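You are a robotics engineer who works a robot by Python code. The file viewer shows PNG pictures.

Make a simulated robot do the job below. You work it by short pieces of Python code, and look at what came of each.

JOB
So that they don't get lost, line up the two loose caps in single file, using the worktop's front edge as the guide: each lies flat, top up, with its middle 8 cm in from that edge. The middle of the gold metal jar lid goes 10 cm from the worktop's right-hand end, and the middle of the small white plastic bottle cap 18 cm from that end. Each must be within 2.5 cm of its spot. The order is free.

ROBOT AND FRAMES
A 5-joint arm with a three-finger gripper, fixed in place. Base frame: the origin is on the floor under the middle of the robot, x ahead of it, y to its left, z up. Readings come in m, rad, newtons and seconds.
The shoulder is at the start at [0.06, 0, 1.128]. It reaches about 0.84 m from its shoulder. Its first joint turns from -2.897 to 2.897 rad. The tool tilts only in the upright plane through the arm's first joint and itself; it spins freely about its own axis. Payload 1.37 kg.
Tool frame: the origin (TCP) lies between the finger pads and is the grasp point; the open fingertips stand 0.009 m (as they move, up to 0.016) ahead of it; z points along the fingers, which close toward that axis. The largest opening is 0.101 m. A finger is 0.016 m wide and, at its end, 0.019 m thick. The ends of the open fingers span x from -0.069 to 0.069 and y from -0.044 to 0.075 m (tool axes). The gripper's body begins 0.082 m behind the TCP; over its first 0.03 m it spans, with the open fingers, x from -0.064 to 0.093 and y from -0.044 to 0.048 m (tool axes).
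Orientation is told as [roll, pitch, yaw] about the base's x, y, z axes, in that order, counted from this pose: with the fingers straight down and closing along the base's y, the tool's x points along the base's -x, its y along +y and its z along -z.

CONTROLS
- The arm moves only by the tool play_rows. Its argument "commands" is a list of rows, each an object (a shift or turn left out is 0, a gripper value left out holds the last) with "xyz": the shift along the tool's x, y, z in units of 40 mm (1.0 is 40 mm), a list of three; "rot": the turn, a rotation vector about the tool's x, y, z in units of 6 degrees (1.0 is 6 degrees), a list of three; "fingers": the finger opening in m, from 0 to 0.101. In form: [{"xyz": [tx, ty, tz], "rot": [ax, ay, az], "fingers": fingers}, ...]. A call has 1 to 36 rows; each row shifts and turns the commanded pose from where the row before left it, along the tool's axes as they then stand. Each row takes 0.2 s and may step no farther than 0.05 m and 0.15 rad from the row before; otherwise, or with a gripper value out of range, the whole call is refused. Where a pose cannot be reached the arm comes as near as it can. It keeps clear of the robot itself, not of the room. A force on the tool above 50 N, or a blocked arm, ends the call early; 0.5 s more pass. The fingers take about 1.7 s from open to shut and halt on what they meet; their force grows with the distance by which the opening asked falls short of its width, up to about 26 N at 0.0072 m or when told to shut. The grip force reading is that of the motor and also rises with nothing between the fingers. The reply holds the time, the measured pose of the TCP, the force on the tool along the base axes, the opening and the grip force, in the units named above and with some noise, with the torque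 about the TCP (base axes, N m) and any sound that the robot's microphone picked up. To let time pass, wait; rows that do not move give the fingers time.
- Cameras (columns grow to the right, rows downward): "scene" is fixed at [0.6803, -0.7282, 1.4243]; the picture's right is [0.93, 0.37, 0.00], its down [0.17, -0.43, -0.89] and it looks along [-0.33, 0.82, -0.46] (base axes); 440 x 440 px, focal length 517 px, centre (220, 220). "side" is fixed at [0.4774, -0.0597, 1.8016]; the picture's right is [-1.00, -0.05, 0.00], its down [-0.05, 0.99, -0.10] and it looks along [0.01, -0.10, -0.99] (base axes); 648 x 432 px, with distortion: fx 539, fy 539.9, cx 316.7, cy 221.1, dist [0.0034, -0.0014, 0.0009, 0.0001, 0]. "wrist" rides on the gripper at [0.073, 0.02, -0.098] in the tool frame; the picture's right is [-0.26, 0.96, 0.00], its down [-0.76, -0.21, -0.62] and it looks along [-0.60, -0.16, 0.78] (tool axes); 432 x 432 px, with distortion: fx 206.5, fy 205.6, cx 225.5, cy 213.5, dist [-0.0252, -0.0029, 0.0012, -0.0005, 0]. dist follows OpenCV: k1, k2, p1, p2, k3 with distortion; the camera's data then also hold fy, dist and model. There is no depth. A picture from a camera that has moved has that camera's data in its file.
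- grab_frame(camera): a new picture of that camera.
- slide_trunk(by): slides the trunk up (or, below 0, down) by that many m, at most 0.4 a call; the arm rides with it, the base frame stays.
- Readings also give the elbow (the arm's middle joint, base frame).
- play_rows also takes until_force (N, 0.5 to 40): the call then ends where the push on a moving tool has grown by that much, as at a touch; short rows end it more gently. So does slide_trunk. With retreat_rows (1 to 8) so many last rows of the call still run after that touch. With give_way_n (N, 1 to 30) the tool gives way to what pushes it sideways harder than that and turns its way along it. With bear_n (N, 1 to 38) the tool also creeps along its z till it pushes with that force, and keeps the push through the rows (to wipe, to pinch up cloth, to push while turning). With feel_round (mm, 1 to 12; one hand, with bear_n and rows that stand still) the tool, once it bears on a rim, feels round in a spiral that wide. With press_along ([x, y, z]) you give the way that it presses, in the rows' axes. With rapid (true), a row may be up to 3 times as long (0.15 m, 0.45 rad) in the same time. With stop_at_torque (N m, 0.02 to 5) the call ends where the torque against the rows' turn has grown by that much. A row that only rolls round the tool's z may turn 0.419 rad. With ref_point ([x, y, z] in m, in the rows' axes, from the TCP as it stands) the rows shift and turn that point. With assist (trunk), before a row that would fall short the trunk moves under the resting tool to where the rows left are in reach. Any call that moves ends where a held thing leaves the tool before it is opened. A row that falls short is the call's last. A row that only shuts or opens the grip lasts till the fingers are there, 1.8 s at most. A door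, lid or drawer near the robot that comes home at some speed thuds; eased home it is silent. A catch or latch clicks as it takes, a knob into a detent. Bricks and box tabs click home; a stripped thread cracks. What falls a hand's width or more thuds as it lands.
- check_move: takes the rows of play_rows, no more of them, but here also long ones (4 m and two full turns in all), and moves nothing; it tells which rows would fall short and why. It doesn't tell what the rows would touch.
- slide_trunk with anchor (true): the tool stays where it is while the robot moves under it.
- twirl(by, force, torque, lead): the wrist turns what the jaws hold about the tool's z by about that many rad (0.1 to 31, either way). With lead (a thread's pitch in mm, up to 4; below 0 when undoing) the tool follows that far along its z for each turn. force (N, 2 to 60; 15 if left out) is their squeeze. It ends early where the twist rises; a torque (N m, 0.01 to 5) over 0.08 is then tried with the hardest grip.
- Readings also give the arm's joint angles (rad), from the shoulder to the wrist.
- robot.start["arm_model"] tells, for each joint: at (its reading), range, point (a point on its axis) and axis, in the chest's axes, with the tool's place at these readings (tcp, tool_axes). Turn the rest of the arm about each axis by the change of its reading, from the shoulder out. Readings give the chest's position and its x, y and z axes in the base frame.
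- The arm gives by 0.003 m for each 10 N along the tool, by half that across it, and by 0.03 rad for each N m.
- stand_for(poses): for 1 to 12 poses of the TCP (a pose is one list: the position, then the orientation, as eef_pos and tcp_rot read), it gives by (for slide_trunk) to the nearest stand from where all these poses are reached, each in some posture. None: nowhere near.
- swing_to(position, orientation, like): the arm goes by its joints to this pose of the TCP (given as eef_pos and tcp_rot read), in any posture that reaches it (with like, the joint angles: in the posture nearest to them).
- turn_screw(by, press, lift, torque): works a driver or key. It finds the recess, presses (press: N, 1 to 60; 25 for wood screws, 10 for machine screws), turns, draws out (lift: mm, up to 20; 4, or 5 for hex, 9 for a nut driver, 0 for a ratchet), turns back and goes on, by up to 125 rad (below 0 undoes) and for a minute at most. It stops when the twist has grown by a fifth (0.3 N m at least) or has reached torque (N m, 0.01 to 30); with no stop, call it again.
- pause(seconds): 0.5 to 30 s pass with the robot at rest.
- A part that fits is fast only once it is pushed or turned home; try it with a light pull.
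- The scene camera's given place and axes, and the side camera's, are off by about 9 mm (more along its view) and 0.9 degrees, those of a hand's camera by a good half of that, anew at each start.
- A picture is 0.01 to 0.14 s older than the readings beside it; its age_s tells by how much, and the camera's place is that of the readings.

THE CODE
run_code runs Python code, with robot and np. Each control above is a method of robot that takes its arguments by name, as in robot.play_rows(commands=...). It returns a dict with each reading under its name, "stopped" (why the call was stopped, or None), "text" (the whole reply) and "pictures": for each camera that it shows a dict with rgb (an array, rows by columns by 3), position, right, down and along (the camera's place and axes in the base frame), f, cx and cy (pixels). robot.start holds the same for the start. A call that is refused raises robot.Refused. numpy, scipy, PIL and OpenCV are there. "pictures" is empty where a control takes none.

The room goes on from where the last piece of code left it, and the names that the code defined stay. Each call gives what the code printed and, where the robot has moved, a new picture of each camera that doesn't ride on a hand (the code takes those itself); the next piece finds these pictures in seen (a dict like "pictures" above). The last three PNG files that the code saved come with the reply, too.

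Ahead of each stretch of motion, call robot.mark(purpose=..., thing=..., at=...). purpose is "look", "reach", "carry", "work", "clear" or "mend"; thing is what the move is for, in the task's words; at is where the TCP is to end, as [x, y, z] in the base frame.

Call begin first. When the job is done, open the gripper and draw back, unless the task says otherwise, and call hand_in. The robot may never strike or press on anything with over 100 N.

Request:
begin()

```text
The code runs in /workdir/runs/start0.
time_s: 0.0
eef_pos: [0.3186, -0.3341, 1.1973]
tcp_rot: [-0.001, -0.002, 0.0]
wrist_force: [0.1, -0.1, 0.1]
wrist_torque: [0.01, 0.0, 0.02]
opening: 0.0983
finger_force: 0.1
joint angles: [0.911, 0.379, 0.0, 1.312, 0.0, 1.45, -0.911]
elbow: [0.1562, -0.1262, 1.4289]
trunk travel left (down, up): [-0.527, 0.063]
chest position: [-0.0001, -0.0007, 1.1278]
chest axes: [[1.0, 0.0, 0.0005], [0.0, 1.0, 0.0001], [-0.0005, -0.0001, 1.0]]
at 0 s; pictures: scene, side
```

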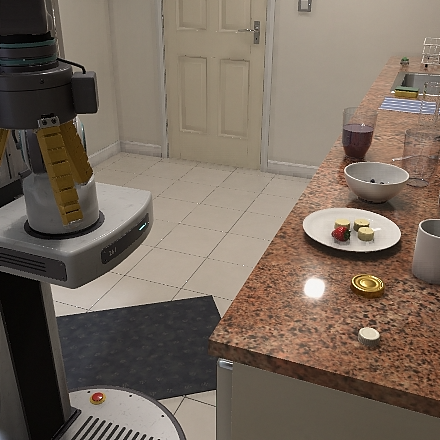

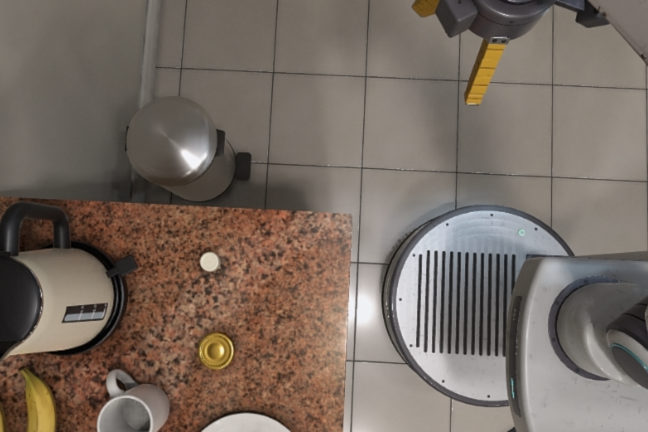

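```python
from PIL import Image
import cv2
print(robot.start.keys())
print(robot.start['arm_model'])
P=robot.start['pictures']
for k,v in P.items():
    print(k,{a:b for a,b in v.items() if a!='rgb'})
w=robot.grab_frame(camera='wrist')
print(w.keys())
print(w['text'])
W0=w['pictures']['wrist']
print({a:b for a,b in W0.items() if a!='rgb'})
def save(p,name,s=2,box=None):
    im=Image.fromarray(p['rgb'])
    if box: im=im.crop(box)
    im=im.resize((int(im.width*s),int(im.height*s)),Image.BICUBIC); im.save(name)
save(P['scene'],'scene.png',2.5);save(P['side'],'side.png',2);save(W0,'wrist.png',2)
```

```text
dict_keys(['stopped', 'text', 'time_s', 'eef_pos', 'tcp_rot', 'wrist_force', 'wrist_torque', 'opening', 'finger_force', 'joint angles', 'elbow', 'trunk travel left (down, up)', 'chest position', 'chest axes', 'pictures', 'arm_model'])
{'at': [0.91071, 0.37856, 0.0, 1.31249, 0.0, 1.45037, -0.91071], 'range': [[-2.86234, 2.86234], [-1.46608, 2.05949], [0.0, 0.0], [0.03491, 2.56563], [0.0, 0.0], [-2.00713, 2.00713], [-3.00197, 3.00197]], 'point': [[0.0604, 0.0001, -0.1563], [0.0605, 0.0002, 0.0001], [0.0835, -0.0294, 0.0942], [0.1572, -0.1241, 0.3009], [0.211, -0.1935, 0.3255], [0.32, -0.3339, 0.304], [0.32, -0.3339, 0.234]], 'axis': [[-0.0005, -0.0001, -1.0], [0.7899, 0.6132, -0.0005], [0.0, 0.0, 0.0], [0.7899, 0.6132, -0.0005], [0.0, 0.0, 0.0], [0.7899, 0.6132, -0.0005], [-0.0005, -0.0001, -1.0]], 'slides': [False, False, False, False, False, False, False], 'tcp': [0.3199, -0.3339, 0.0691], 'tool_axes': [[-1.0, 0.0, 0.0005], [0.0, 1.0, -0.0001], [-0.0005, -0.0001, -1.0]]}
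scene {'position': array([ 0.6803, -0.7282,  1.4243]), 'right': array([0.9296, 0.3686, 0.    ]), 'down': array([ 0.1702, -0.4293, -0.887 ]), 'along': array([-0.327 ,  0.8245, -0.4618]), 'f': 516.7, 'cx': 220.0, 'cy': 220.0, 'age_s': 0.039}
wrist {'position': array([ 0.2459, -0.3127,  1.2949]), 'right': array([ 2.649e-01,  9.643e-01, -7.000e-04]), 'down': array([ 0.7558, -0.2071,  0.6212]), 'along': array([ 0.5988, -0.1651, -0.7837]), 'f': 206.5, 'cx': 225.5, 'cy': 213.5, 'fy': 205.6, 'dist': array([-0.0252, -0.0029,  0.0012, -0.0005,  0.    ]), 'model': 'radial', 'age_s': 0.027}
side {'position': array([ 0.4774, -0.0597,  1.8016]), 'right': array([-0.9987, -0.0506,  0.    ]), 'down': array([-0.0503,  0.9934, -0.1035]), 'along': array([ 0.0052, -0.1034, -0.9946]), 'f': 539.0, 'cx': 316.7, 'cy': 221.1, 'fy': 539.9, 'dist': array([ 0.0034, -0.0014,  0.0009,  0.0001,  0.    ]), 'model': 'radial', 'age_s': 0.039}
dict_keys(['stopped', 'text', 'taken', 'pictures'])
taken
{'position': array([ 0.2459, -0.3127,  1.2949]), 'right': array([ 2.649e-01,  9.643e-01, -7.000e-04]), 'down': array([ 0.7558, -0.2071,  0.6212]), 'along': array([ 0.5988, -0.1651, -0.7837]), 'f': 206.5, 'cx': 225.5, 'cy': 213.5, 'fy': 205.6, 'dist': array([-0.0252, -0.0029,  0.0012, -0.0005,  0.    ]), 'model': 'radial', 'age_s': 0.027}
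at 0 s; pictures: scene.png, side.png, wrist.png
```

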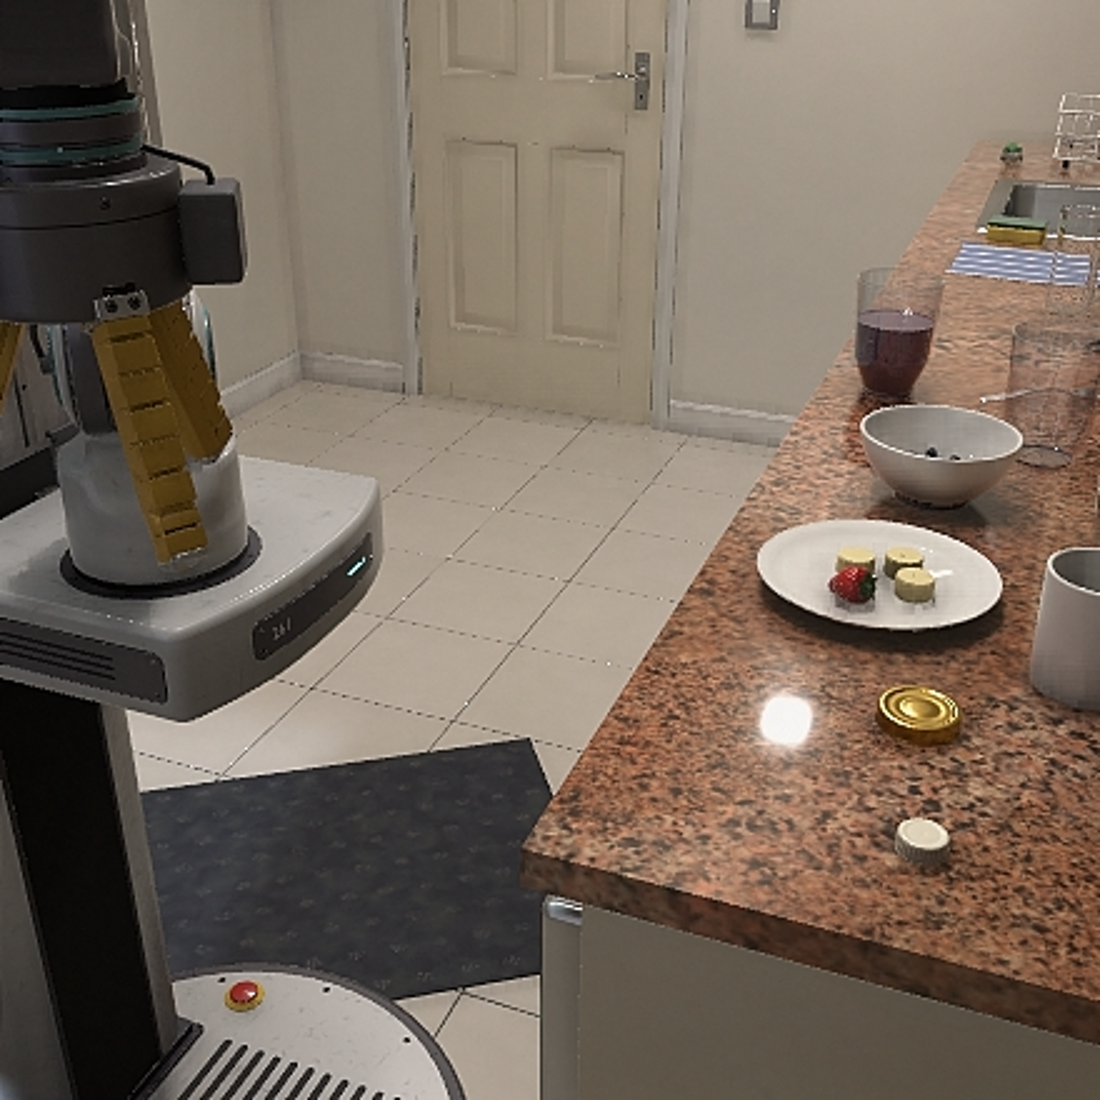

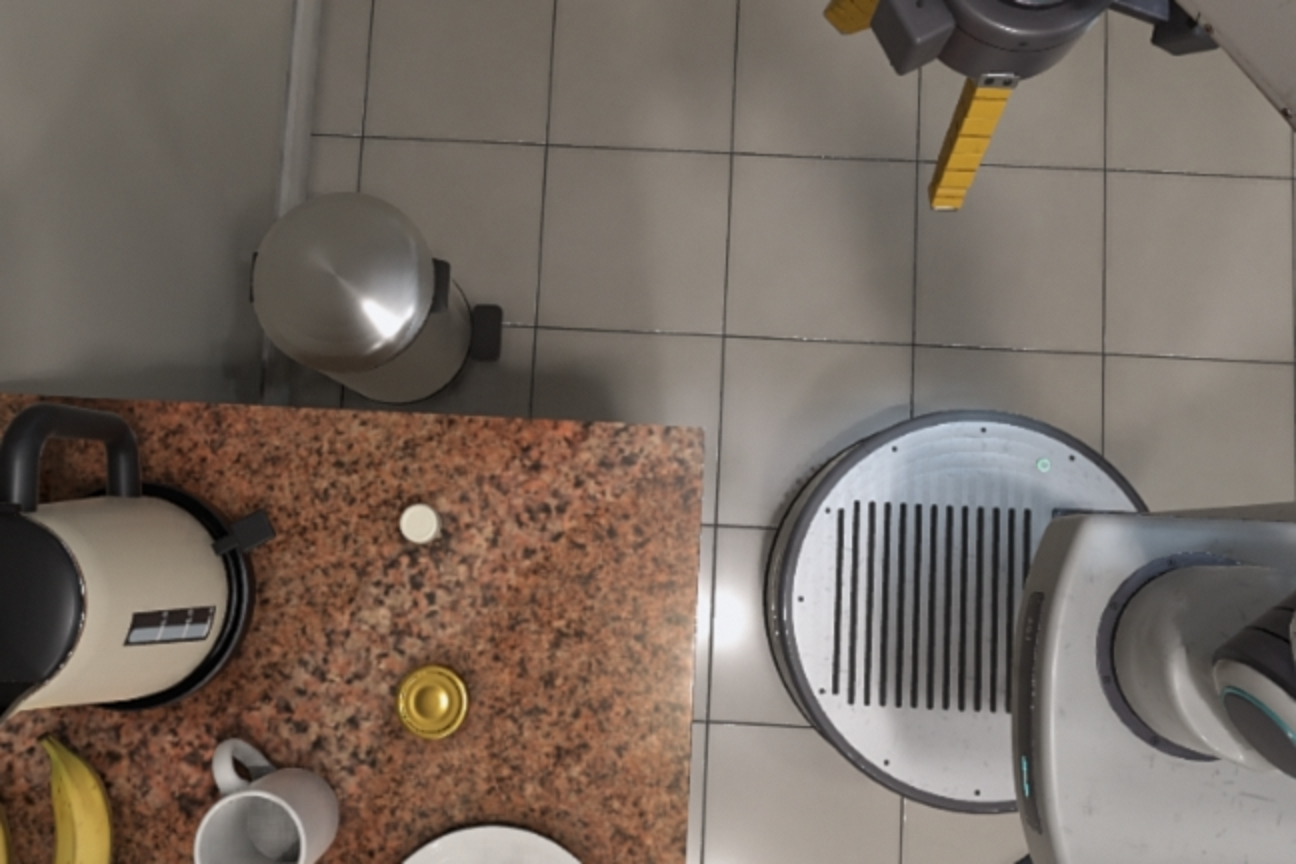

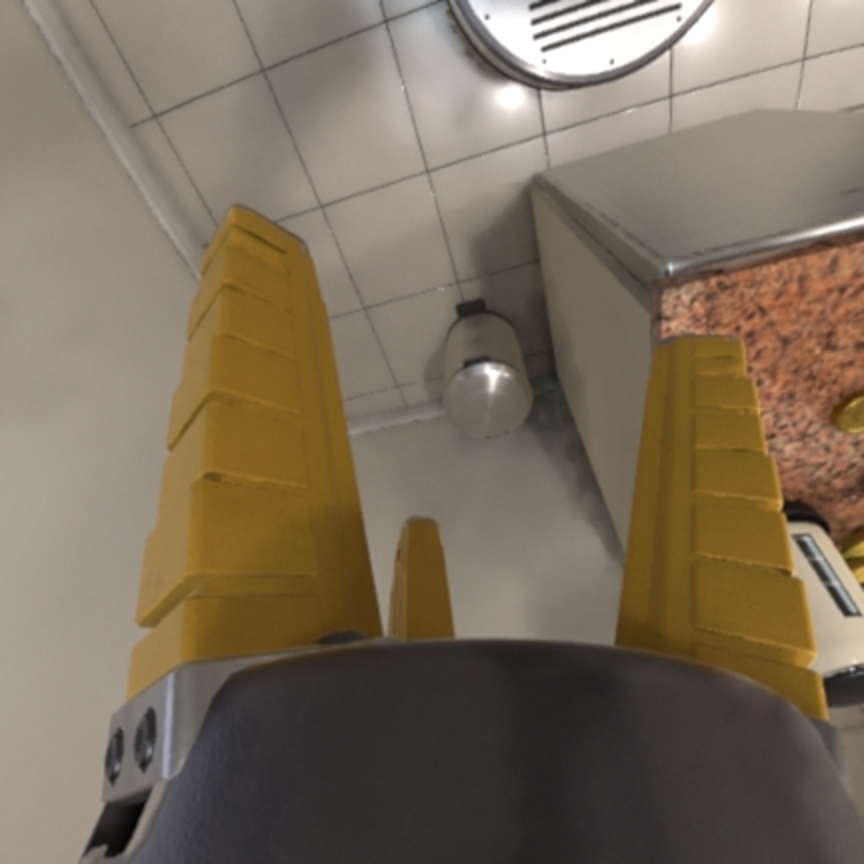

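```python
def ray(p,u,v):
    K=np.array([[p['f'],0,p['cx']],[0,p.get('fy',p['f']),p['cy']],[0,0,1.]])
    d=np.array(p.get('dist',np.zeros(5)),float)
    x,y=cv2.undistortPoints(np.array([[[u,v]]],float),K,d)[0,0]
    r=np.array(p['right'])*x+np.array(p['down'])*y+np.array(p['along'])
    return np.array(p['position']),r/np.linalg.norm(r)
def onz(p,u,v,z):
    o,r=ray(p,u,v); return o+r*(z-o[2])/r[2]
def proj(p,X):
    X=np.atleast_2d(X)-p['position']
    c=np.stack([X@p['right'],X@p['down'],X@p['along']],1)
    K=np.array([[p['f'],0,p['cx']],[0,p.get('fy',p['f']),p['cy']],[0,0,1.]])
    d=np.array(p.get('dist',np.zeros(5)),float)
    return cv2.projectPoints(c,np.zeros(3),np.zeros(3),K,d)[0][:,0]
def tri(obs):
    A=np.zeros((3,3));b=np.zeros(3)
    rs=[ray(*o) for o in obs]
    for o,r in rs:
        M=np.eye(3)-np.outer(r,r);A+=M;b+=M@o
    X=np.linalg.solve(A,b)
    return X,[np.linalg.norm(np.cross(X-o,r)) for o,r in rs]
def avg(cam,n=8):
    ps=[robot.grab_frame(camera=cam)['pictures'][cam] for _ in range(n)]
    p=dict(ps[-1]); p['rgb']=np.mean([q['rgb'].astype(float) for q in ps],0).round().astype(np.uint8); return p
SC0=avg('scene');SD0=avg('side');W0=avg('wrist')
save(SC0,'scene.png',5,(195,240,415,420));save(SD0,'side.png',5,(180,190,380,390));save(W0,'wrist.png',7,(300,100,432,260))
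```

```text
at 0 s; pictures: scene.png, side.png, wrist.png
```

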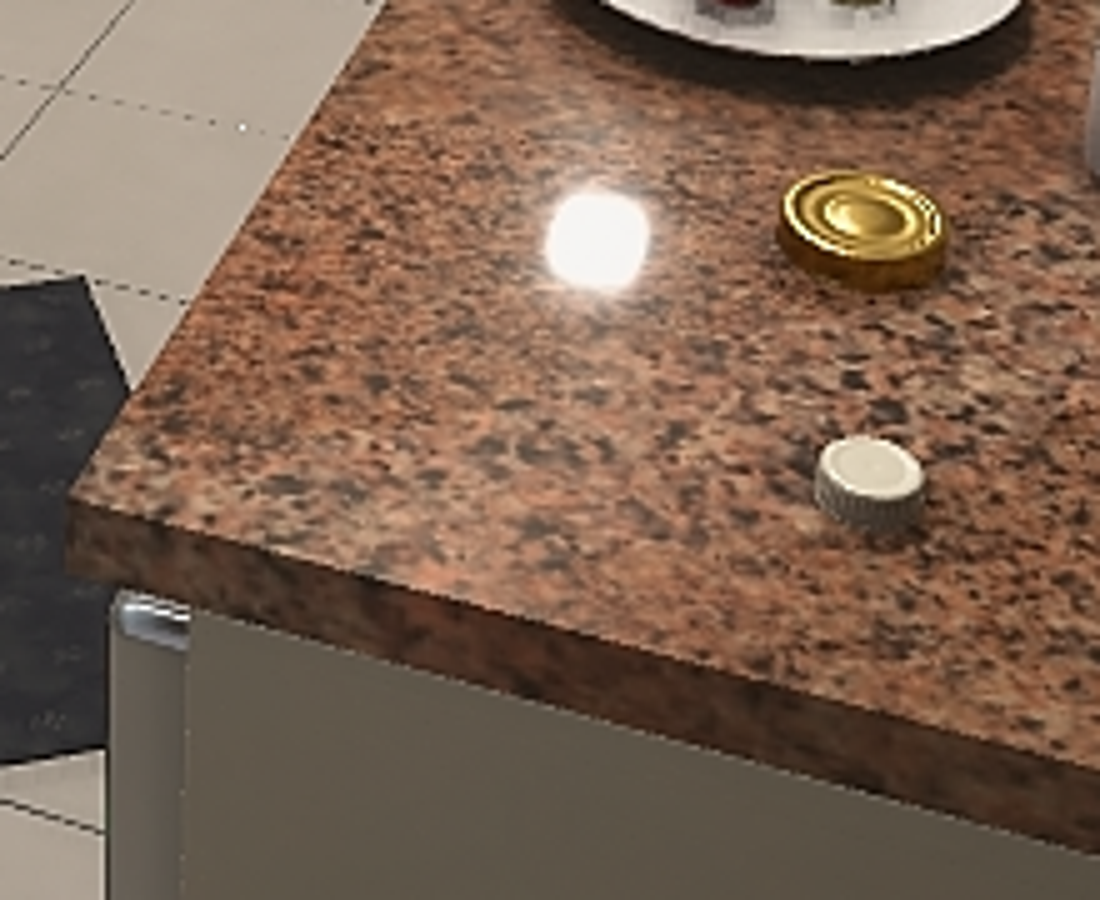

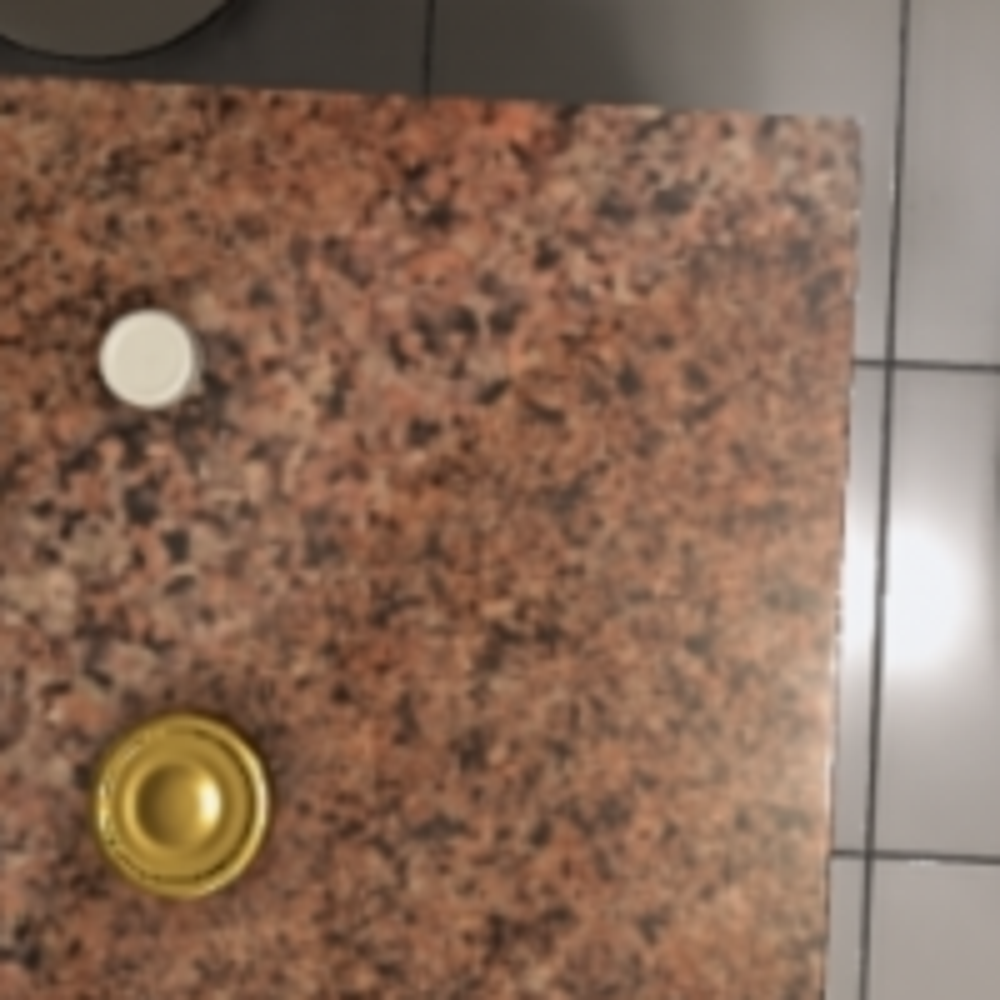

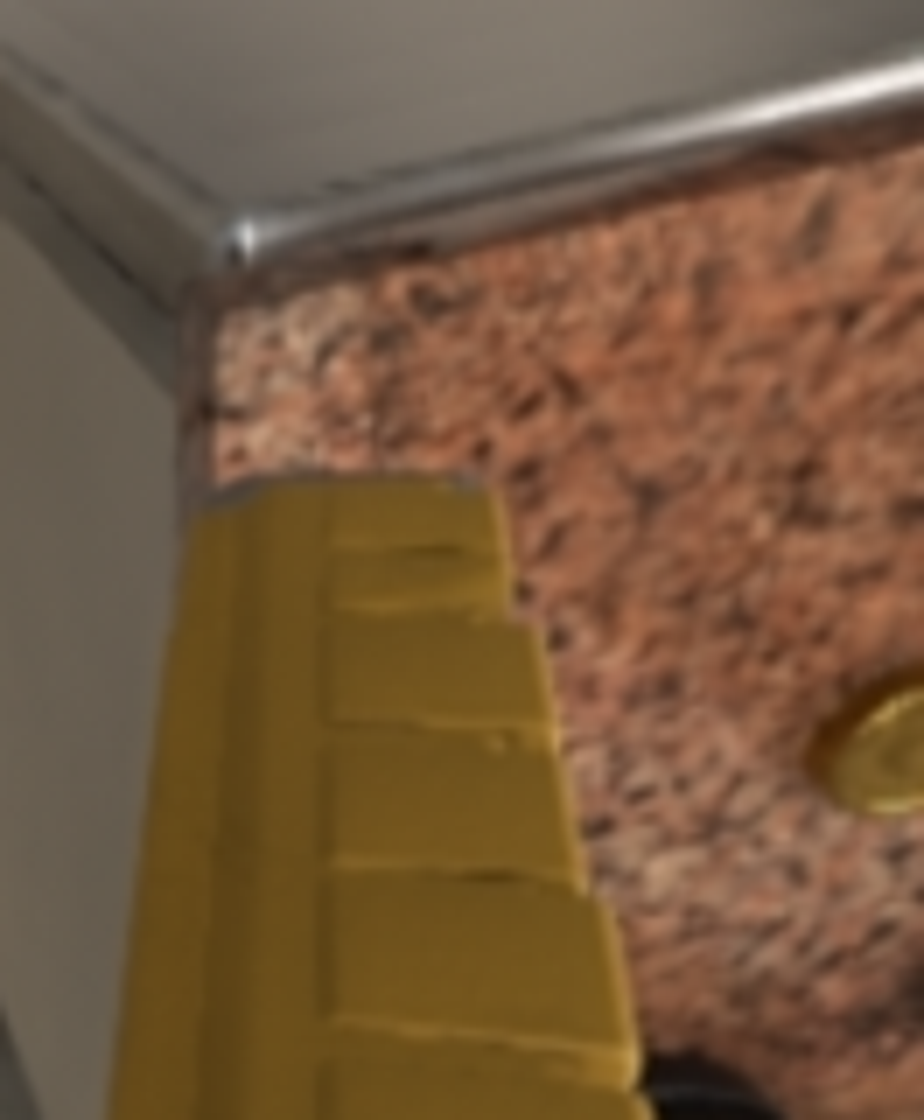

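```python
sc=lambda u,v:(SC0,195+u/5,240+v/5)
sd=lambda u,v:(SD0,180+u/5-.5,190+v/5-.5)
wr=lambda u,v:(W0,300+u/7-.5,100+v/7-.5)
print('corner',tri([sc(68,495),sd(861,118)]),tri([sc(68,495),sd(861,118),wr(218,315)]),tri([sd(861,118),wr(218,315)]),tri([sc(68,495),wr(218,315)]),sep='\n')
print('white',tri([sc(871,467),sd(147,359)]))
print('gold',tri([sc(864,215),sd(180,804)]))
for z in (0.88,0.9,0.92):
    print(z)
    print(' side corner',onz(*sd(861,118),z),'front',onz(*sd(826,1000),z),'end',onz(*sd(0,77),z))
    print(' scene corner',onz(*sc(68,495),z),'front',onz(*sc(385,0),z),onz(SC0,975/2.5,143/2.5,z),'end',onz(*sc(1100,772),z))
    print(' wrist corner',onz(*wr(218,315),z),'front',onz(*wr(924,143),z))
    print(' white',onz(*sd(147,359),z+.014),onz(*sc(871,467),z+.014),np.linalg.norm(onz(*sd(147,309),z+.014)-onz(*sd(147,409),z+.014)),np.linalg.norm(onz(*sc(815,480),z+.007)-onz(*sc(926,490),z+.007)))
    print(' gold',onz(*sd(180,804),z+.012),onz(*sc(864,215),z+.012),np.linalg.norm(onz(*sd(180,711),z+.01)-onz(*sd(180,899),z+.01)),np.linalg.norm(onz(*sc(778,232),z+.005)-onz(*sc(948,238),z+.005)))
```

```text
corner
(array([ 0.43115143, -0.1672154 ,  0.90201588]), [np.float64(0.007492050374247339), np.float64(0.00749205037424734)])
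(array([ 0.43138156, -0.16329125,  0.9049865 ]), [np.float64(0.007883489672861151), np.float64(0.009291196857253766), np.float64(0.0075590179667999)])
(array([ 0.42419648, -0.16528752,  0.92679406]), [np.float64(0.0018914753920522816), np.float64(0.001891475392052273)])
(array([ 0.43595133, -0.15380962,  0.89468772]), [np.float64(0.0031058026430160674), np.float64(0.0031058026430159703)])
white (array([ 0.65996662, -0.07623865,  0.91150517]), [np.float64(0.003914975995404959), np.float64(0.0039149759954051015)])
gold (array([0.63989711, 0.06714837, 0.90655433]), [np.float64(0.0039481350718045), np.float64(0.003948135071804446)])
0.88
 side corner [ 0.42273447 -0.17237217  0.88      ] front [0.42149017 0.12290559 0.88      ] end [ 0.71991384 -0.17159831  0.88      ]
 scene corner [ 0.4283585  -0.14188667  0.88      ] front [0.4314173  0.19881253 0.88      ] [0.45706772 2.49900803 0.88      ] end [ 0.73841605 -0.14276819  0.88      ]
 wrist corner [ 0.44532804 -0.14506289  0.88      ] front [0.44363533 0.04698071 0.88      ]
 white [ 0.65954765 -0.07724377  0.894     ] [ 0.6631591  -0.05229516  0.894     ] 0.03345661481606688 0.03395802424201857
 gold [0.63852596 0.06841407 0.892     ] [0.64262525 0.09142093 0.892     ] 0.06099197707586271 0.06068649299632048
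0.9
 side corner [ 0.42392079 -0.16992703  0.9       ] front [0.42270349 0.1189428  0.9       ] end [ 0.71465096 -0.16916996  0.9       ]
 scene corner [ 0.43761595 -0.16343043  0.9       ] front [0.44056235 0.16474997 0.9       ] [0.46527026 2.38042607 0.9       ] end [ 0.7362806  -0.16427955  0.9       ]
 wrist corner [ 0.43571474 -0.15314373  0.9       ] front [0.43410362 0.02964253 0.9       ]
 white [ 0.65553382 -0.07685717  0.914     ] [ 0.66380556 -0.07778658  0.914     ] 0.0327193601925308 0.032693999516836394
 gold [0.63498317 0.06559714 0.912     ] [0.6440408  0.06062548 0.912     ] 0.0596538468197007 0.05843592770812016
0.92
 side corner [ 0.42510711 -0.16748189  0.92      ] front [0.42391681 0.11498    0.92      ] end [ 0.70938807 -0.16674161  0.92      ]
 scene corner [ 0.4468734  -0.18497418  0.92      ] front [0.44970741 0.13068741 0.92      ] [0.47347281 2.26184411 0.92      ] end [ 0.73414516 -0.18579092  0.92      ]
 wrist corner [ 0.42610143 -0.16122458  0.92      ] front [0.42457191 0.01230434 0.92      ]
 white [ 0.65151998 -0.07647057  0.934     ] [ 0.66445202 -0.10327799  0.934     ] 0.03198210556899474 0.031429974791654304
 gold [0.63144038 0.0627802  0.932     ] [0.64545634 0.02983003 0.932     ] 0.058315716563538754 0.05618536241991991
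at 0 s; pictures: none, as the robot has not moved
```

```python
from scipy.spatial.transform import Rotation as Rot
R0=np.diag([-1.,1,-1])
def Rof(rpy): return Rot.from_euler('xyz',rpy).as_matrix()@R0
state={'r':robot.start}
def show(r):
    state['r']=r
    print({k:r[k] for k in ('stopped','time_s','eef_pos','tcp_rot','wrist_force','opening','finger_force')})
    if 'sound' in r['text'] or r['stopped']: print(r['text'])
def bez(ctrl,n=400):
    from math import comb
    c=np.array(ctrl,float);k=len(c)-1;t=np.linspace(0,1,n)[:,None]
    return sum(comb(k,i)*t**i*(1-t)**(k-i)*c[i] for i in range(k+1))
def rows_for(path,vmax=0.044,f0=None,f1=None,nmin=3):
    s=np.r_[0,np.cumsum(np.linalg.norm(np.diff(path,axis=0),axis=1))];L=s[-1]
    n=max(nmin,int(np.ceil(L*1.5/vmax)))
    t=np.linspace(0,1,n+1);u=3*t**2-2*t**3
    pts=np.stack([np.interp(u*L,s,path[:,i]) for i in range(3)],1)
    rows=[]
    for i in range(n):
        row={'xyz':(R0.T@(pts[i+1]-pts[i])/0.04).tolist()}
        if f1 is not None: row['fingers']=float(f1 if f0 is None else f0+(f1-f0)*min(1,(i+1)/(0.7*n)))
        rows.append(row)
    return rows
print('plate edge',onz(SD0,245,413,0.92),'mug',onz(SD0,168,402,0.9),onz(SD0,153,420,0.995),'switch',onz(SD0,136,265,0.94))
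p0=np.array(robot.start['eef_pos']);hov=np.array([0.638,0.066,0.985])
rows=rows_for(bez([p0,p0+(hov-p0)*[.5,.5,.25],hov+[0,0,.10],hov]))
for i,r_ in enumerate(rows):
    if i>=len(rows)//2: r_['fingers']=0.08
print(len(rows),robot.check_move(commands=rows)['text'])
robot.mark(purpose='reach',thing='gold metal jar lid',at=[0.638,0.066,0.916])
show(robot.play_rows(commands=rows))
W1=avg('wrist');SC1=avg('scene');SD1=avg('side');r1=state['r']
save(W1,'wrist.png',2.5)
```

```text
plate edge [0.58003798 0.15905433 0.92      ] mug [0.70831629 0.15303677 0.9       ] [0.70364123 0.15684987 0.995     ] switch [ 0.76584998 -0.06469311  0.94      ]
20 every row is in reach
{'stopped': None, 'time_s': 5.1, 'eef_pos': [0.6377, 0.0666, 0.983], 'tcp_rot': [-0.003, 0.0, 0.0], 'wrist_force': [0.1, -0.1, 0.5], 'opening': 0.0782, 'finger_force': 1.3}
at 5 s; pictures: scene, side, wrist.png
```

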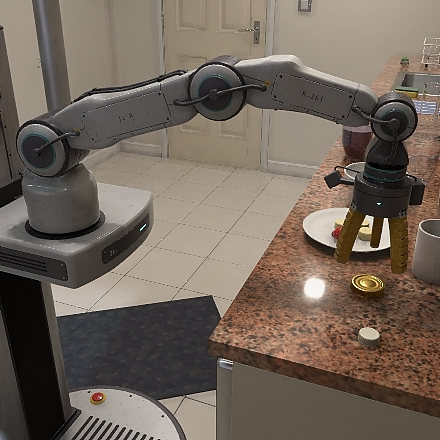

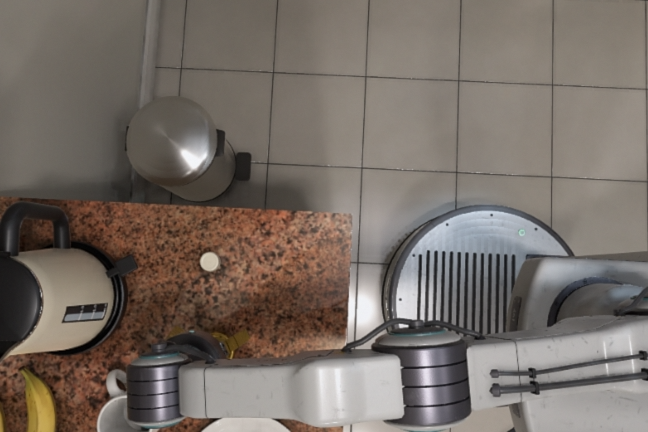

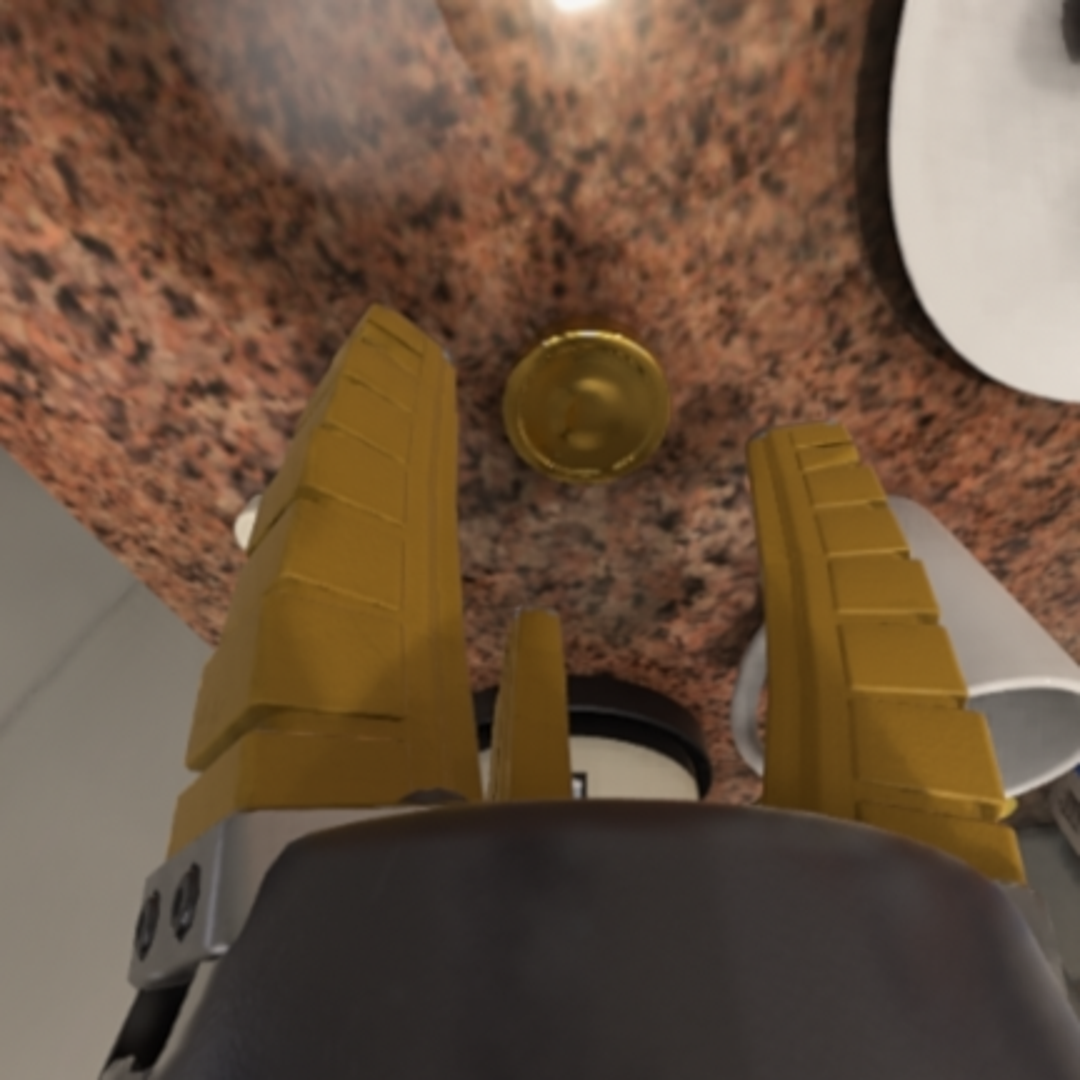

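```python
for z in (0.9,0.91,0.92):
    print(z,onz(W1,587/2.5-.5,409/2.5-.5,z),np.linalg.norm(onz(W1,503/2.5-.5,405/2.5-.5,z)-onz(W1,671/2.5-.5,405/2.5-.5,z)))
X0,X1,Y0,Y1,res=0.40,0.80,-0.2,0.2,0.0008
gx,gy=np.meshgrid(np.arange(X0,X1,res),np.arange(Y0,Y1,res))
def ortho(p,z):
    G=np.stack([gx.ravel(),gy.ravel(),np.full(gx.size,z)],1)
    uv=proj(p,G).astype(np.float32)
    c=G-p['position'];bad=(c@p['along'])/np.linalg.norm(c,axis=1)<0.5;uv[bad]=-10
    return cv2.remap(p['rgb'],uv[:,0].reshape(gx.shape),uv[:,1].reshape(gx.shape),cv2.INTER_CUBIC)
O=[ortho(p,0.9) for p in (SD0,SC0,W0,W1)]
Image.fromarray(np.vstack([np.hstack(O[:2]),np.hstack(O[2:])])).save('ortho.png')
save(SC1,'scene.png',6,(310,160,440,360))
```

```text
0.9 [0.64802206 0.0736975  0.9       ] 0.06308613061830513
0.91 [0.64351783 0.07448841 0.91      ] 0.05962176320379085
0.92 [0.63901359 0.07527933 0.92      ] 0.05615739578927657
at 5 s; pictures: ortho.png, scene.png
```

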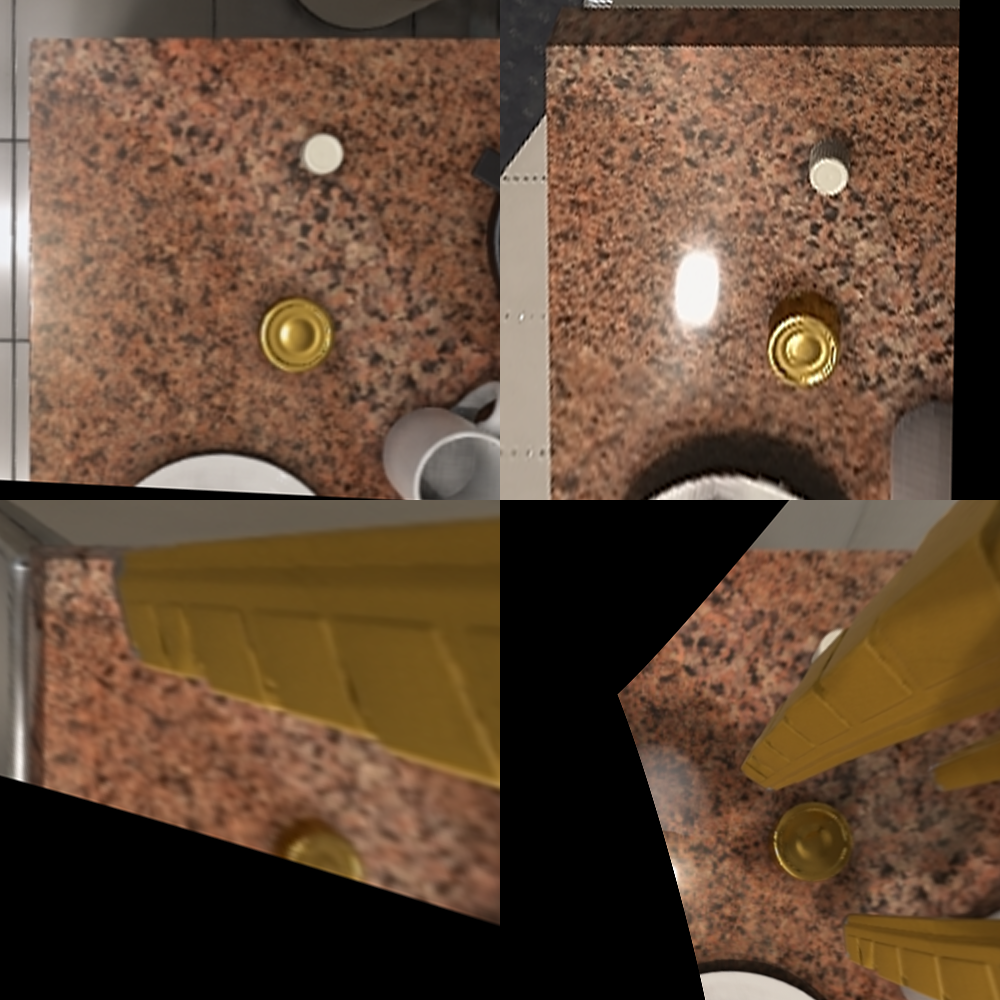

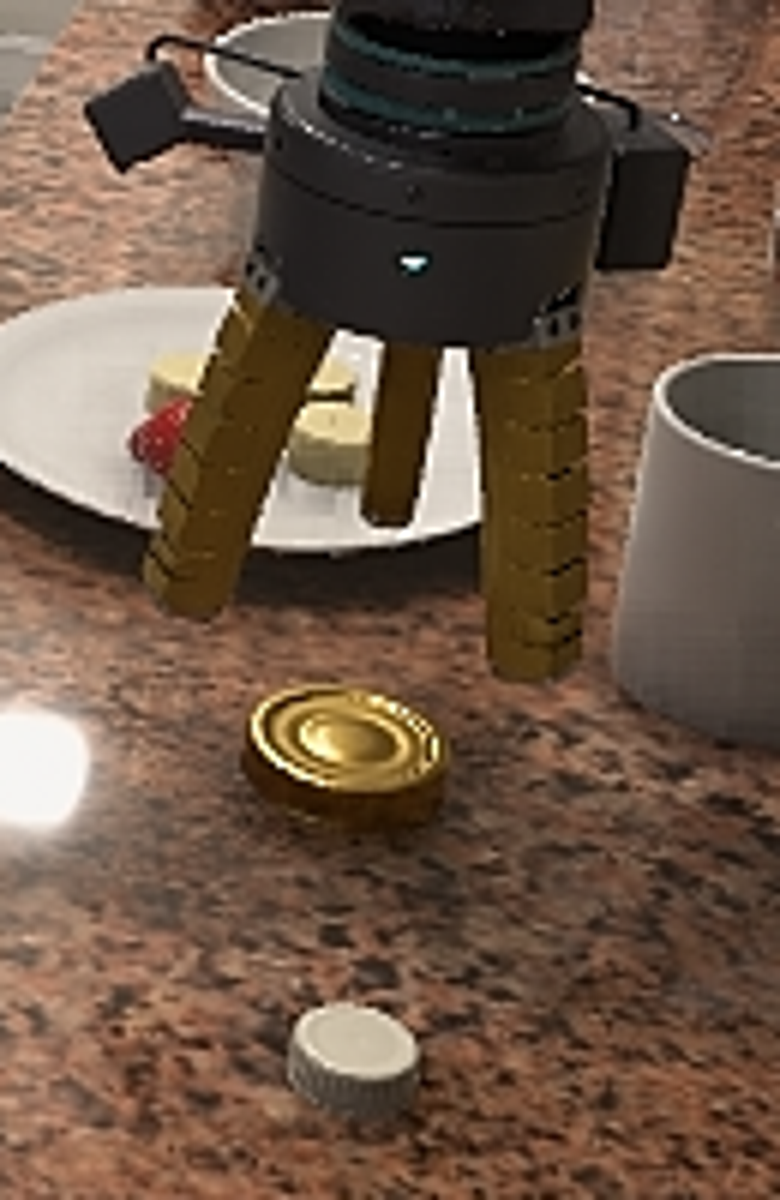

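```python
from scipy.optimize import least_squares
def hp(o,s=1.3):
    g=cv2.cvtColor(o,cv2.COLOR_RGB2GRAY).astype(np.float32)
    return cv2.GaussianBlur(g,(0,0),s)-cv2.GaussianBlur(g,(0,0),8)
ref=hp(O[0],0.8)
def matches(p,thr=0.68,h=18,S=28):
    g=hp(ortho(p,0.9));out=[]
    for j in range(60,440,16):
        for i in range(50,454,16):
            x,y=gx[j,i],gy[j,i]
            if np.hypot(x-.637,y-.067)<.055 or np.hypot(x-.657,y+.077)<.04 or (x>.69 and y>.09): continue
            T=ref[j-h:j+h+1,i-h:i+h+1];A=g[j-h-S:j+h+S+1,i-h-S:i+h+S+1]
            if A.std()<1: continue
            c=cv2.matchTemplate(A,T,cv2.TM_CCOEFF_NORMED);_,m,_,(a,b)=cv2.minMaxLoc(c)
            if m<thr or min(a,b)==0 or a>=c.shape[1]-1 or b>=c.shape[0]-1: continue
            da=.5*(c[b,a-1]-c[b,a+1])/(c[b,a-1]-2*m+c[b,a+1]);db=.5*(c[b-1,a]-c[b+1,a])/(c[b-1,a]-2*m+c[b+1,a])
            d=np.array([a+da-S,b+db-S])*res
            out.append(np.r_[proj(SD0,np.array([x,y,.9]))[0],proj(p,np.array([x+d[0],y+d[1],.9]))[0],d])
    out=np.array(out);k=np.linalg.norm(out[:,4:]-np.median(out[:,4:],0),axis=1)<.01
    return out[k]
def adj(p,e):
    q=dict(p);M=np.stack([p['right'],p['down'],p['along']],1)
    q['position']=p['position']+M@e[:3];M2=M@Rot.from_rotvec(e[3:]).as_matrix()
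    q['right'],q['down'],q['along']=M2.T;return q
def onzs(p,uv,z):
    K=np.array([[p['f'],0,p['cx']],[0,p.get('fy',p['f']),p['cy']],[0,0,1.]])
    xy=cv2.undistortPoints(np.ascontiguousarray(uv[:,None,:]),K,np.array(p.get('dist',np.zeros(5)),float))[:,0]
    r=xy[:,:1]*p['right']+xy[:,1:]*p['down']+p['along']
    return p['position']+r*((z-p['position'][2])/r[:,2:])
views=[(SC0,1,matches(SC0)),(W0,2,matches(W0)),(W1,2,matches(W1))]
print([len(v[2]) for v in views])
dirs=np.array([[0,1,0],[-.866,-.5,0],[.866,-.5,0]])
T1=np.array(r1['eef_pos']);Rr1=Rof(r1['tcp_rot'])
def resid(x,tips=True):
    e=x[:18].reshape(3,6);z=x[18];out=[]
    sig=np.array([.005,.005,.008,.009,.009,.009])
    out+= [e[0]/sig,e[1]/sig,e[2]/(sig*.55)]
    s=adj(SD0,e[0])
    for p,c,m in views:
        out.append(((proj(adj(p,e[c]),onzs(s,m[:,:2],z))-m[:,2:4])/1.0).ravel())
    ri,zt=x[19],x[20]
    out.append(np.array([(ri-.041)/.003,(zt-.013)/.0015]))
    if tips:
        tip=lambda k,dr=0:T1+Rr1@(dirs[k]*(ri+dr)+[0,0,zt-dr*.2])
        w=adj(W1,e[2]);c=adj(SC1,e[1])
        out.append(proj(w,tip(1))[0]-(np.array([537,610])/2.5-.5))
        out.append((proj(w,tip(0))[0]-(np.array([750,445])/2.5-.5))/[2,12])
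        out.append((proj(c,tip(0))[0]-(np.array([387,526])/6+[310,160]))/.7)
        out.append((proj(c,tip(1,.009))[0]-(np.array([534,662])/6+[310,160]))/1.2)
        out.append((proj(c,tip(2,.009))[0]-(np.array([186,598])/6+[310,160]))/1.2)
    return np.concatenate(out)
for tips in (False,True):
    sol=least_squares(resid,np.r_[np.zeros(18),.9,.041,.013],args=(tips,),loss='soft_l1',x_scale=.01)
    x=sol.x;E=x[:18].reshape(3,6);ZT=x[18]
    print(np.round(E,4),x[18:],np.sqrt(np.diag(np.linalg.inv(sol.jac.T@sol.jac)))[18],np.std(sol.fun),np.round(sol.fun[-10:],1))
    A=lambda o,c:(adj(o[0],E[c]),o[1],o[2])
    print('gold',tri([A(sc(864,215),1),A(sd(180,804),0),A((W1,587/2.5-.5,409/2.5-.5),2)]))
    print('white',tri([A(sc(871,467),1),A(sd(147,359),0)]))
    print('corner',onz(*A(sd(861,118),0),ZT),onz(*A(sc(68,495),1),ZT),onz(*A(wr(218,315),2),ZT),'front',onz(*A(sd(826,1000),0),ZT),'end',onz(*A(sd(0,77),0),ZT))
```

```text
[420, 179, 191]
[[-0.0032  0.0053  0.0109 -0.0074 -0.0056  0.0012]
 [-0.0042  0.0042 -0.0005  0.0204  0.0031 -0.005 ]
 [-0.0002  0.0012 -0.0053 -0.0004 -0.0053  0.0019]] [0.90908838 0.041      0.013     ] 0.00450520927282046 0.6787252399947614 [ 0.1  0.1  0.1  0.1 -0.   0.  -0.1  0.   0.   0. ]
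gold (array([0.63934285, 0.07430868, 0.92064049]), [np.float64(0.0008175726125989338), np.float64(0.0004516709401406776), np.float64(0.0008233769744184307)])
white (array([ 0.65978856, -0.06569728,  0.92049789]), [np.float64(0.0001119207788670849), np.float64(0.00011192077886696207)])
corner [ 0.43275852 -0.15626916  0.90908838] [ 0.43378565 -0.15611019  0.90908838] [ 0.43167938 -0.15670494  0.90908838] front [0.43161476 0.12614327 0.90908838] end [ 0.71695057 -0.15587712  0.90908838]
[[-0.002   0.0032  0.0129 -0.0069 -0.0048  0.0011]
 [-0.0066  0.0069 -0.0013  0.0205  0.003  -0.005 ]
 [-0.0034 -0.0007 -0.0043 -0.0004 -0.0053  0.0019]] [0.90719238 0.0449141  0.01258377] 0.0018181119018720912 0.6798137195755352 [ 0.5  0.2 -1.   0.5 -0.5 -0.6 -0.4  1.  -0.2  0.6]
gold (array([0.63768084, 0.07150941, 0.91874695]), [np.float64(0.0008033919736443602), np.float64(0.00044914849728397633), np.float64(0.0008158436083359174)])
white (array([ 0.65813724, -0.06848937,  0.91859678]), [np.float64(0.00010415170542544177), np.float64(0.00010415170542527844)])
corner [ 0.43108748 -0.1590905   0.90719238] [ 0.43215141 -0.15891046  0.90719238] [ 0.43001678 -0.15950036  0.90719238] front [0.42995384 0.12336499 0.90719238] end [ 0.71530156 -0.15867802  0.90719238]
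at 5 s; pictures: none, as the robot has not moved
```

```python
cmd=hov.copy()
g=np.array([0.6378,0.0715,0.924])
p=np.array(state['r']['eef_pos'])
robot.mark(purpose='reach',thing='gold metal jar lid',at=g.tolist())
show(robot.play_rows(commands=rows_for(bez([p,g+[0,0,.035],g]),vmax=0.016)))
W2=avg('wrist');SC2=avg('scene');r2=state['r']
save(W2,'wrist.png',2.5);save(SC2,'scene.png',7,(310,220,440,360))
```

```text
{'stopped': None, 'time_s': 6.7, 'eef_pos': [0.6381, 0.0702, 0.9258], 'tcp_rot': [-0.003, 0.0, 0.0], 'wrist_force': [0.6, -0.4, -0.1], 'opening': 0.0782, 'finger_force': 1.4}
at 7 s; pictures: scene, side, wrist.png, scene.png
```

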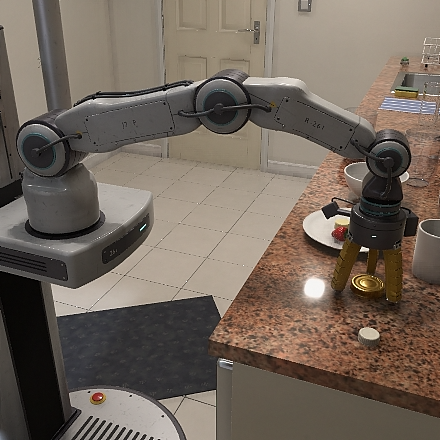

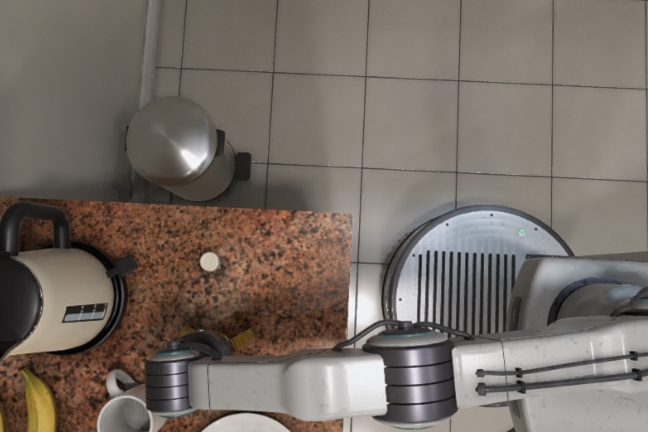

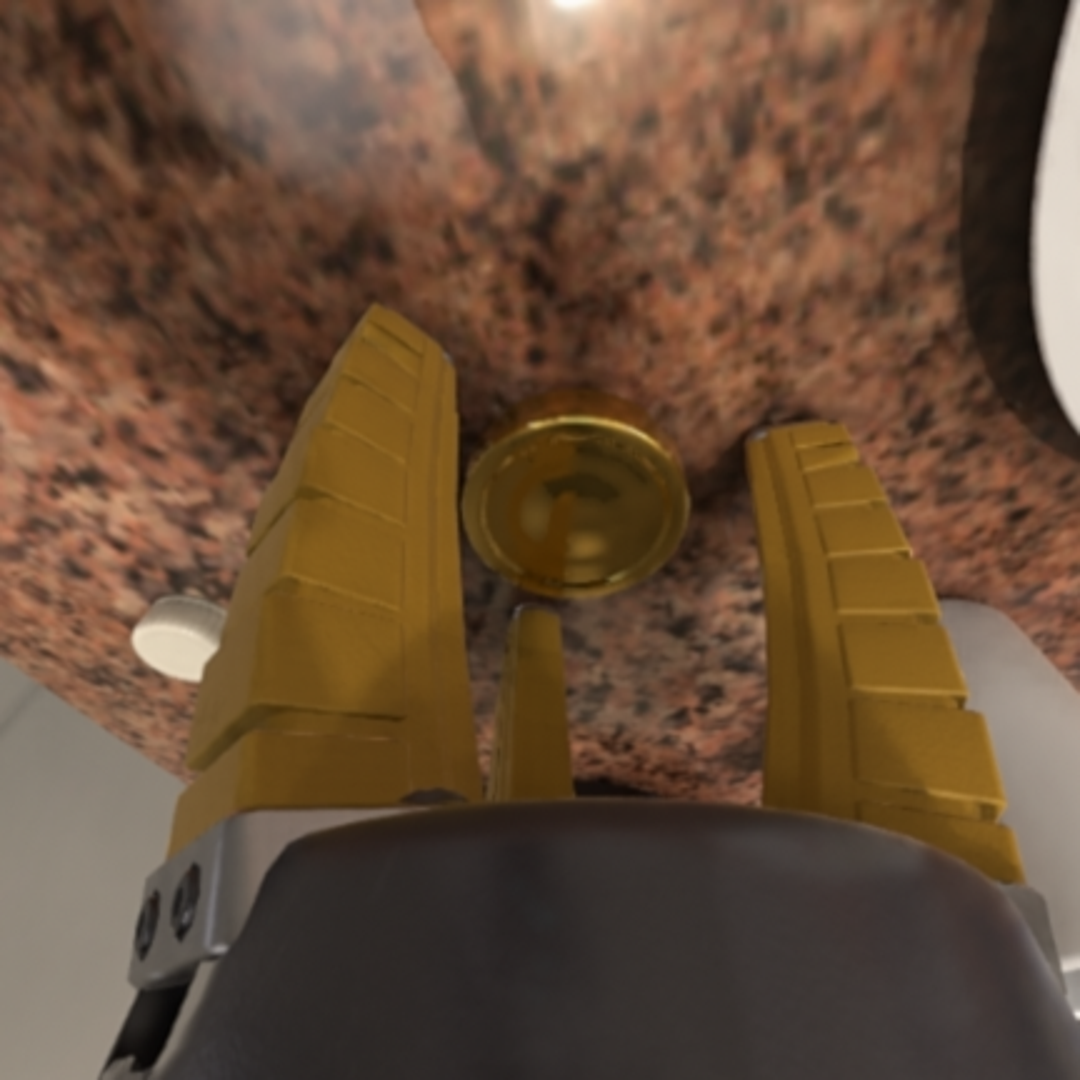

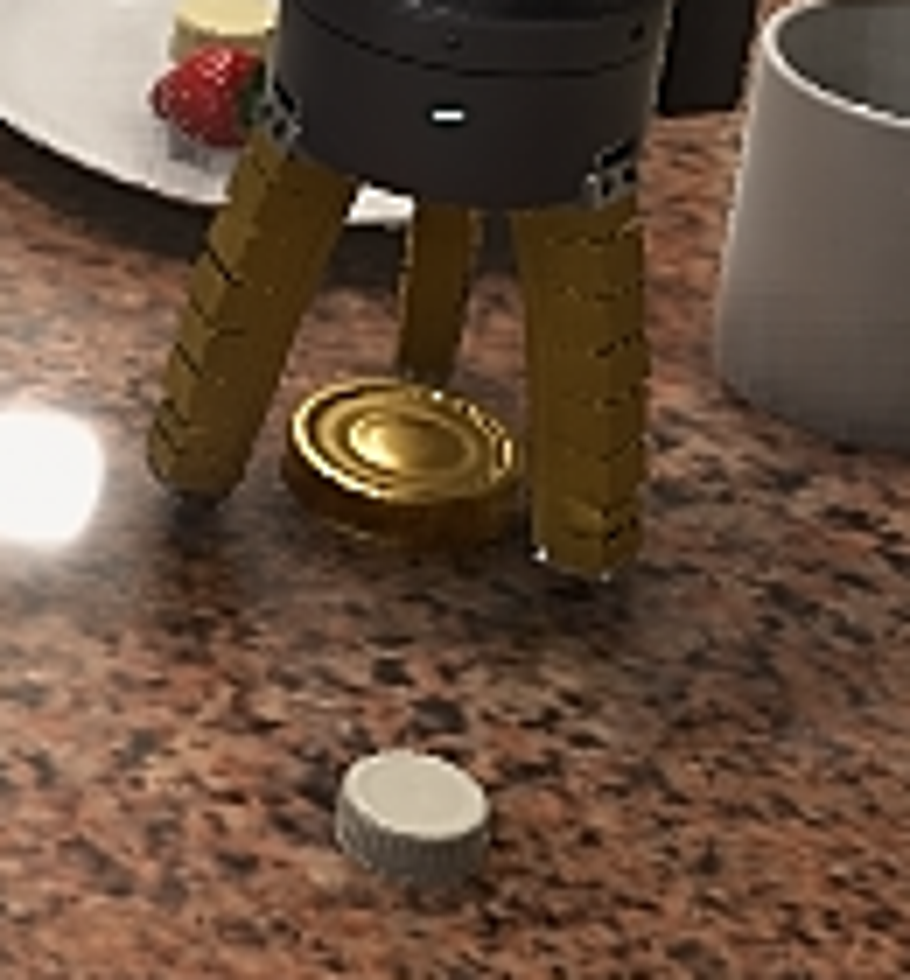

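```python
views.append((W2,2,matches(W2)));print(len(views[-1][2]))
def resid2(x):
    e=x[:18].reshape(3,6);z=x[18];ri,zt=x[19:21]
    global views
    keep=views;out=[]
    vs=[keep[0]]
    for k,(p,c,m) in enumerate(keep[1:]):
        d=x[21+6*k:27+6*k];out.append(d/np.array([.0005]*3+[.002]*3));vs.append((adj(p,d),c,m))
    views=vs
    try: out.append(resid(x[:21]))
    finally: views=keep
    T=np.array(r2['eef_pos']);Rr=Rof(r2['tcp_rot']);c=adj(SC2,e[1])
    tip=lambda k,dr=0:T+Rr@(dirs[k]*(ri+dr)+[0,0,zt-dr*.2])
    out.append((proj(c,tip(1,.009))[0]-(np.array([586,556])/7+[310,220]))/1.2)
    out.append((proj(c,tip(2,.009))[0]-(np.array([196,478])/7+[310,220]))/1.2)
    return np.concatenate(out)
sol=least_squares(resid2,np.r_[x[:21],np.zeros(6*(len(views)-1))],loss='soft_l1',x_scale=.01)
x=sol.x;E=x[:18].reshape(3,6);ZT=x[18]
print(np.round(E,4),np.round(x[18:],4),np.sqrt(np.diag(np.linalg.inv(sol.jac.T@sol.jac)))[18],np.round(sol.fun[-14:],1))
print('gold',tri([A(sc(864,215),1),A(sd(180,804),0),A((W1,587/2.5-.5,409/2.5-.5),2)]))
print('white',tri([A(sc(871,467),1),A(sd(147,359),0)]))
print('corner',onz(*A(sd(861,118),0),ZT),onz(*A(sc(68,495),1),ZT))
```

```text
107
[[-0.0027  0.0028  0.0126 -0.0073 -0.004   0.0008]
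 [-0.0065  0.0068 -0.0012  0.0206  0.0028 -0.0051]
 [-0.0033 -0.0008 -0.0046 -0.0001 -0.0058  0.0015]] [ 9.074e-01  4.490e-02  1.260e-02 -0.000e+00  1.000e-04  0.000e+00
 -4.000e-04  5.000e-04  4.000e-04  2.000e-04  1.000e-04  1.000e-04
 -2.000e-04  1.000e-04 -0.000e+00 -2.000e-04 -7.000e-04 -3.000e-04
  1.000e-03 -1.700e-03 -1.000e-04] 0.0017146471373373948 [ 0.6  0.3 -1.   0.5 -0.5 -0.5 -0.4  1.1 -0.1  0.7 -0.2  0.1 -0.1 -0.3]
gold (array([0.6375268 , 0.07156301, 0.91890127]), [np.float64(0.0008854938327313661), np.float64(0.00044406682122160847), np.float64(0.0009699710207707522)])
white (array([ 0.65807161, -0.06840283,  0.91879806]), [np.float64(9.64243463025368e-05), np.float64(9.642434630283639e-05)])
corner [ 0.43105609 -0.15905074  0.90739165] [ 0.43213736 -0.15884826  0.90739165]
at 7 s; pictures: none, as the robot has not moved
```

```python
show(robot.play_rows(commands=[{'xyz':[0,0.001/0.04,0.002/0.04],'fingers':0.044},{'fingers':0.044},{},{}]))
W3=avg('wrist',4);SC3=avg('scene',4)
save(W3,'wrist.png',2);save(SC3,'scene.png',7,(310,220,440,360))
```

```text
{'stopped': None, 'time_s': 7.7, 'eef_pos': [0.6387, 0.0717, 0.9262], 'tcp_rot': [-0.001, -0.002, 0.0], 'wrist_force': [0.2, 0.6, 5.1], 'opening': 0.0537, 'finger_force': 26.5}
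at 8 s; pictures: scene, side, wrist.png, scene.png
```

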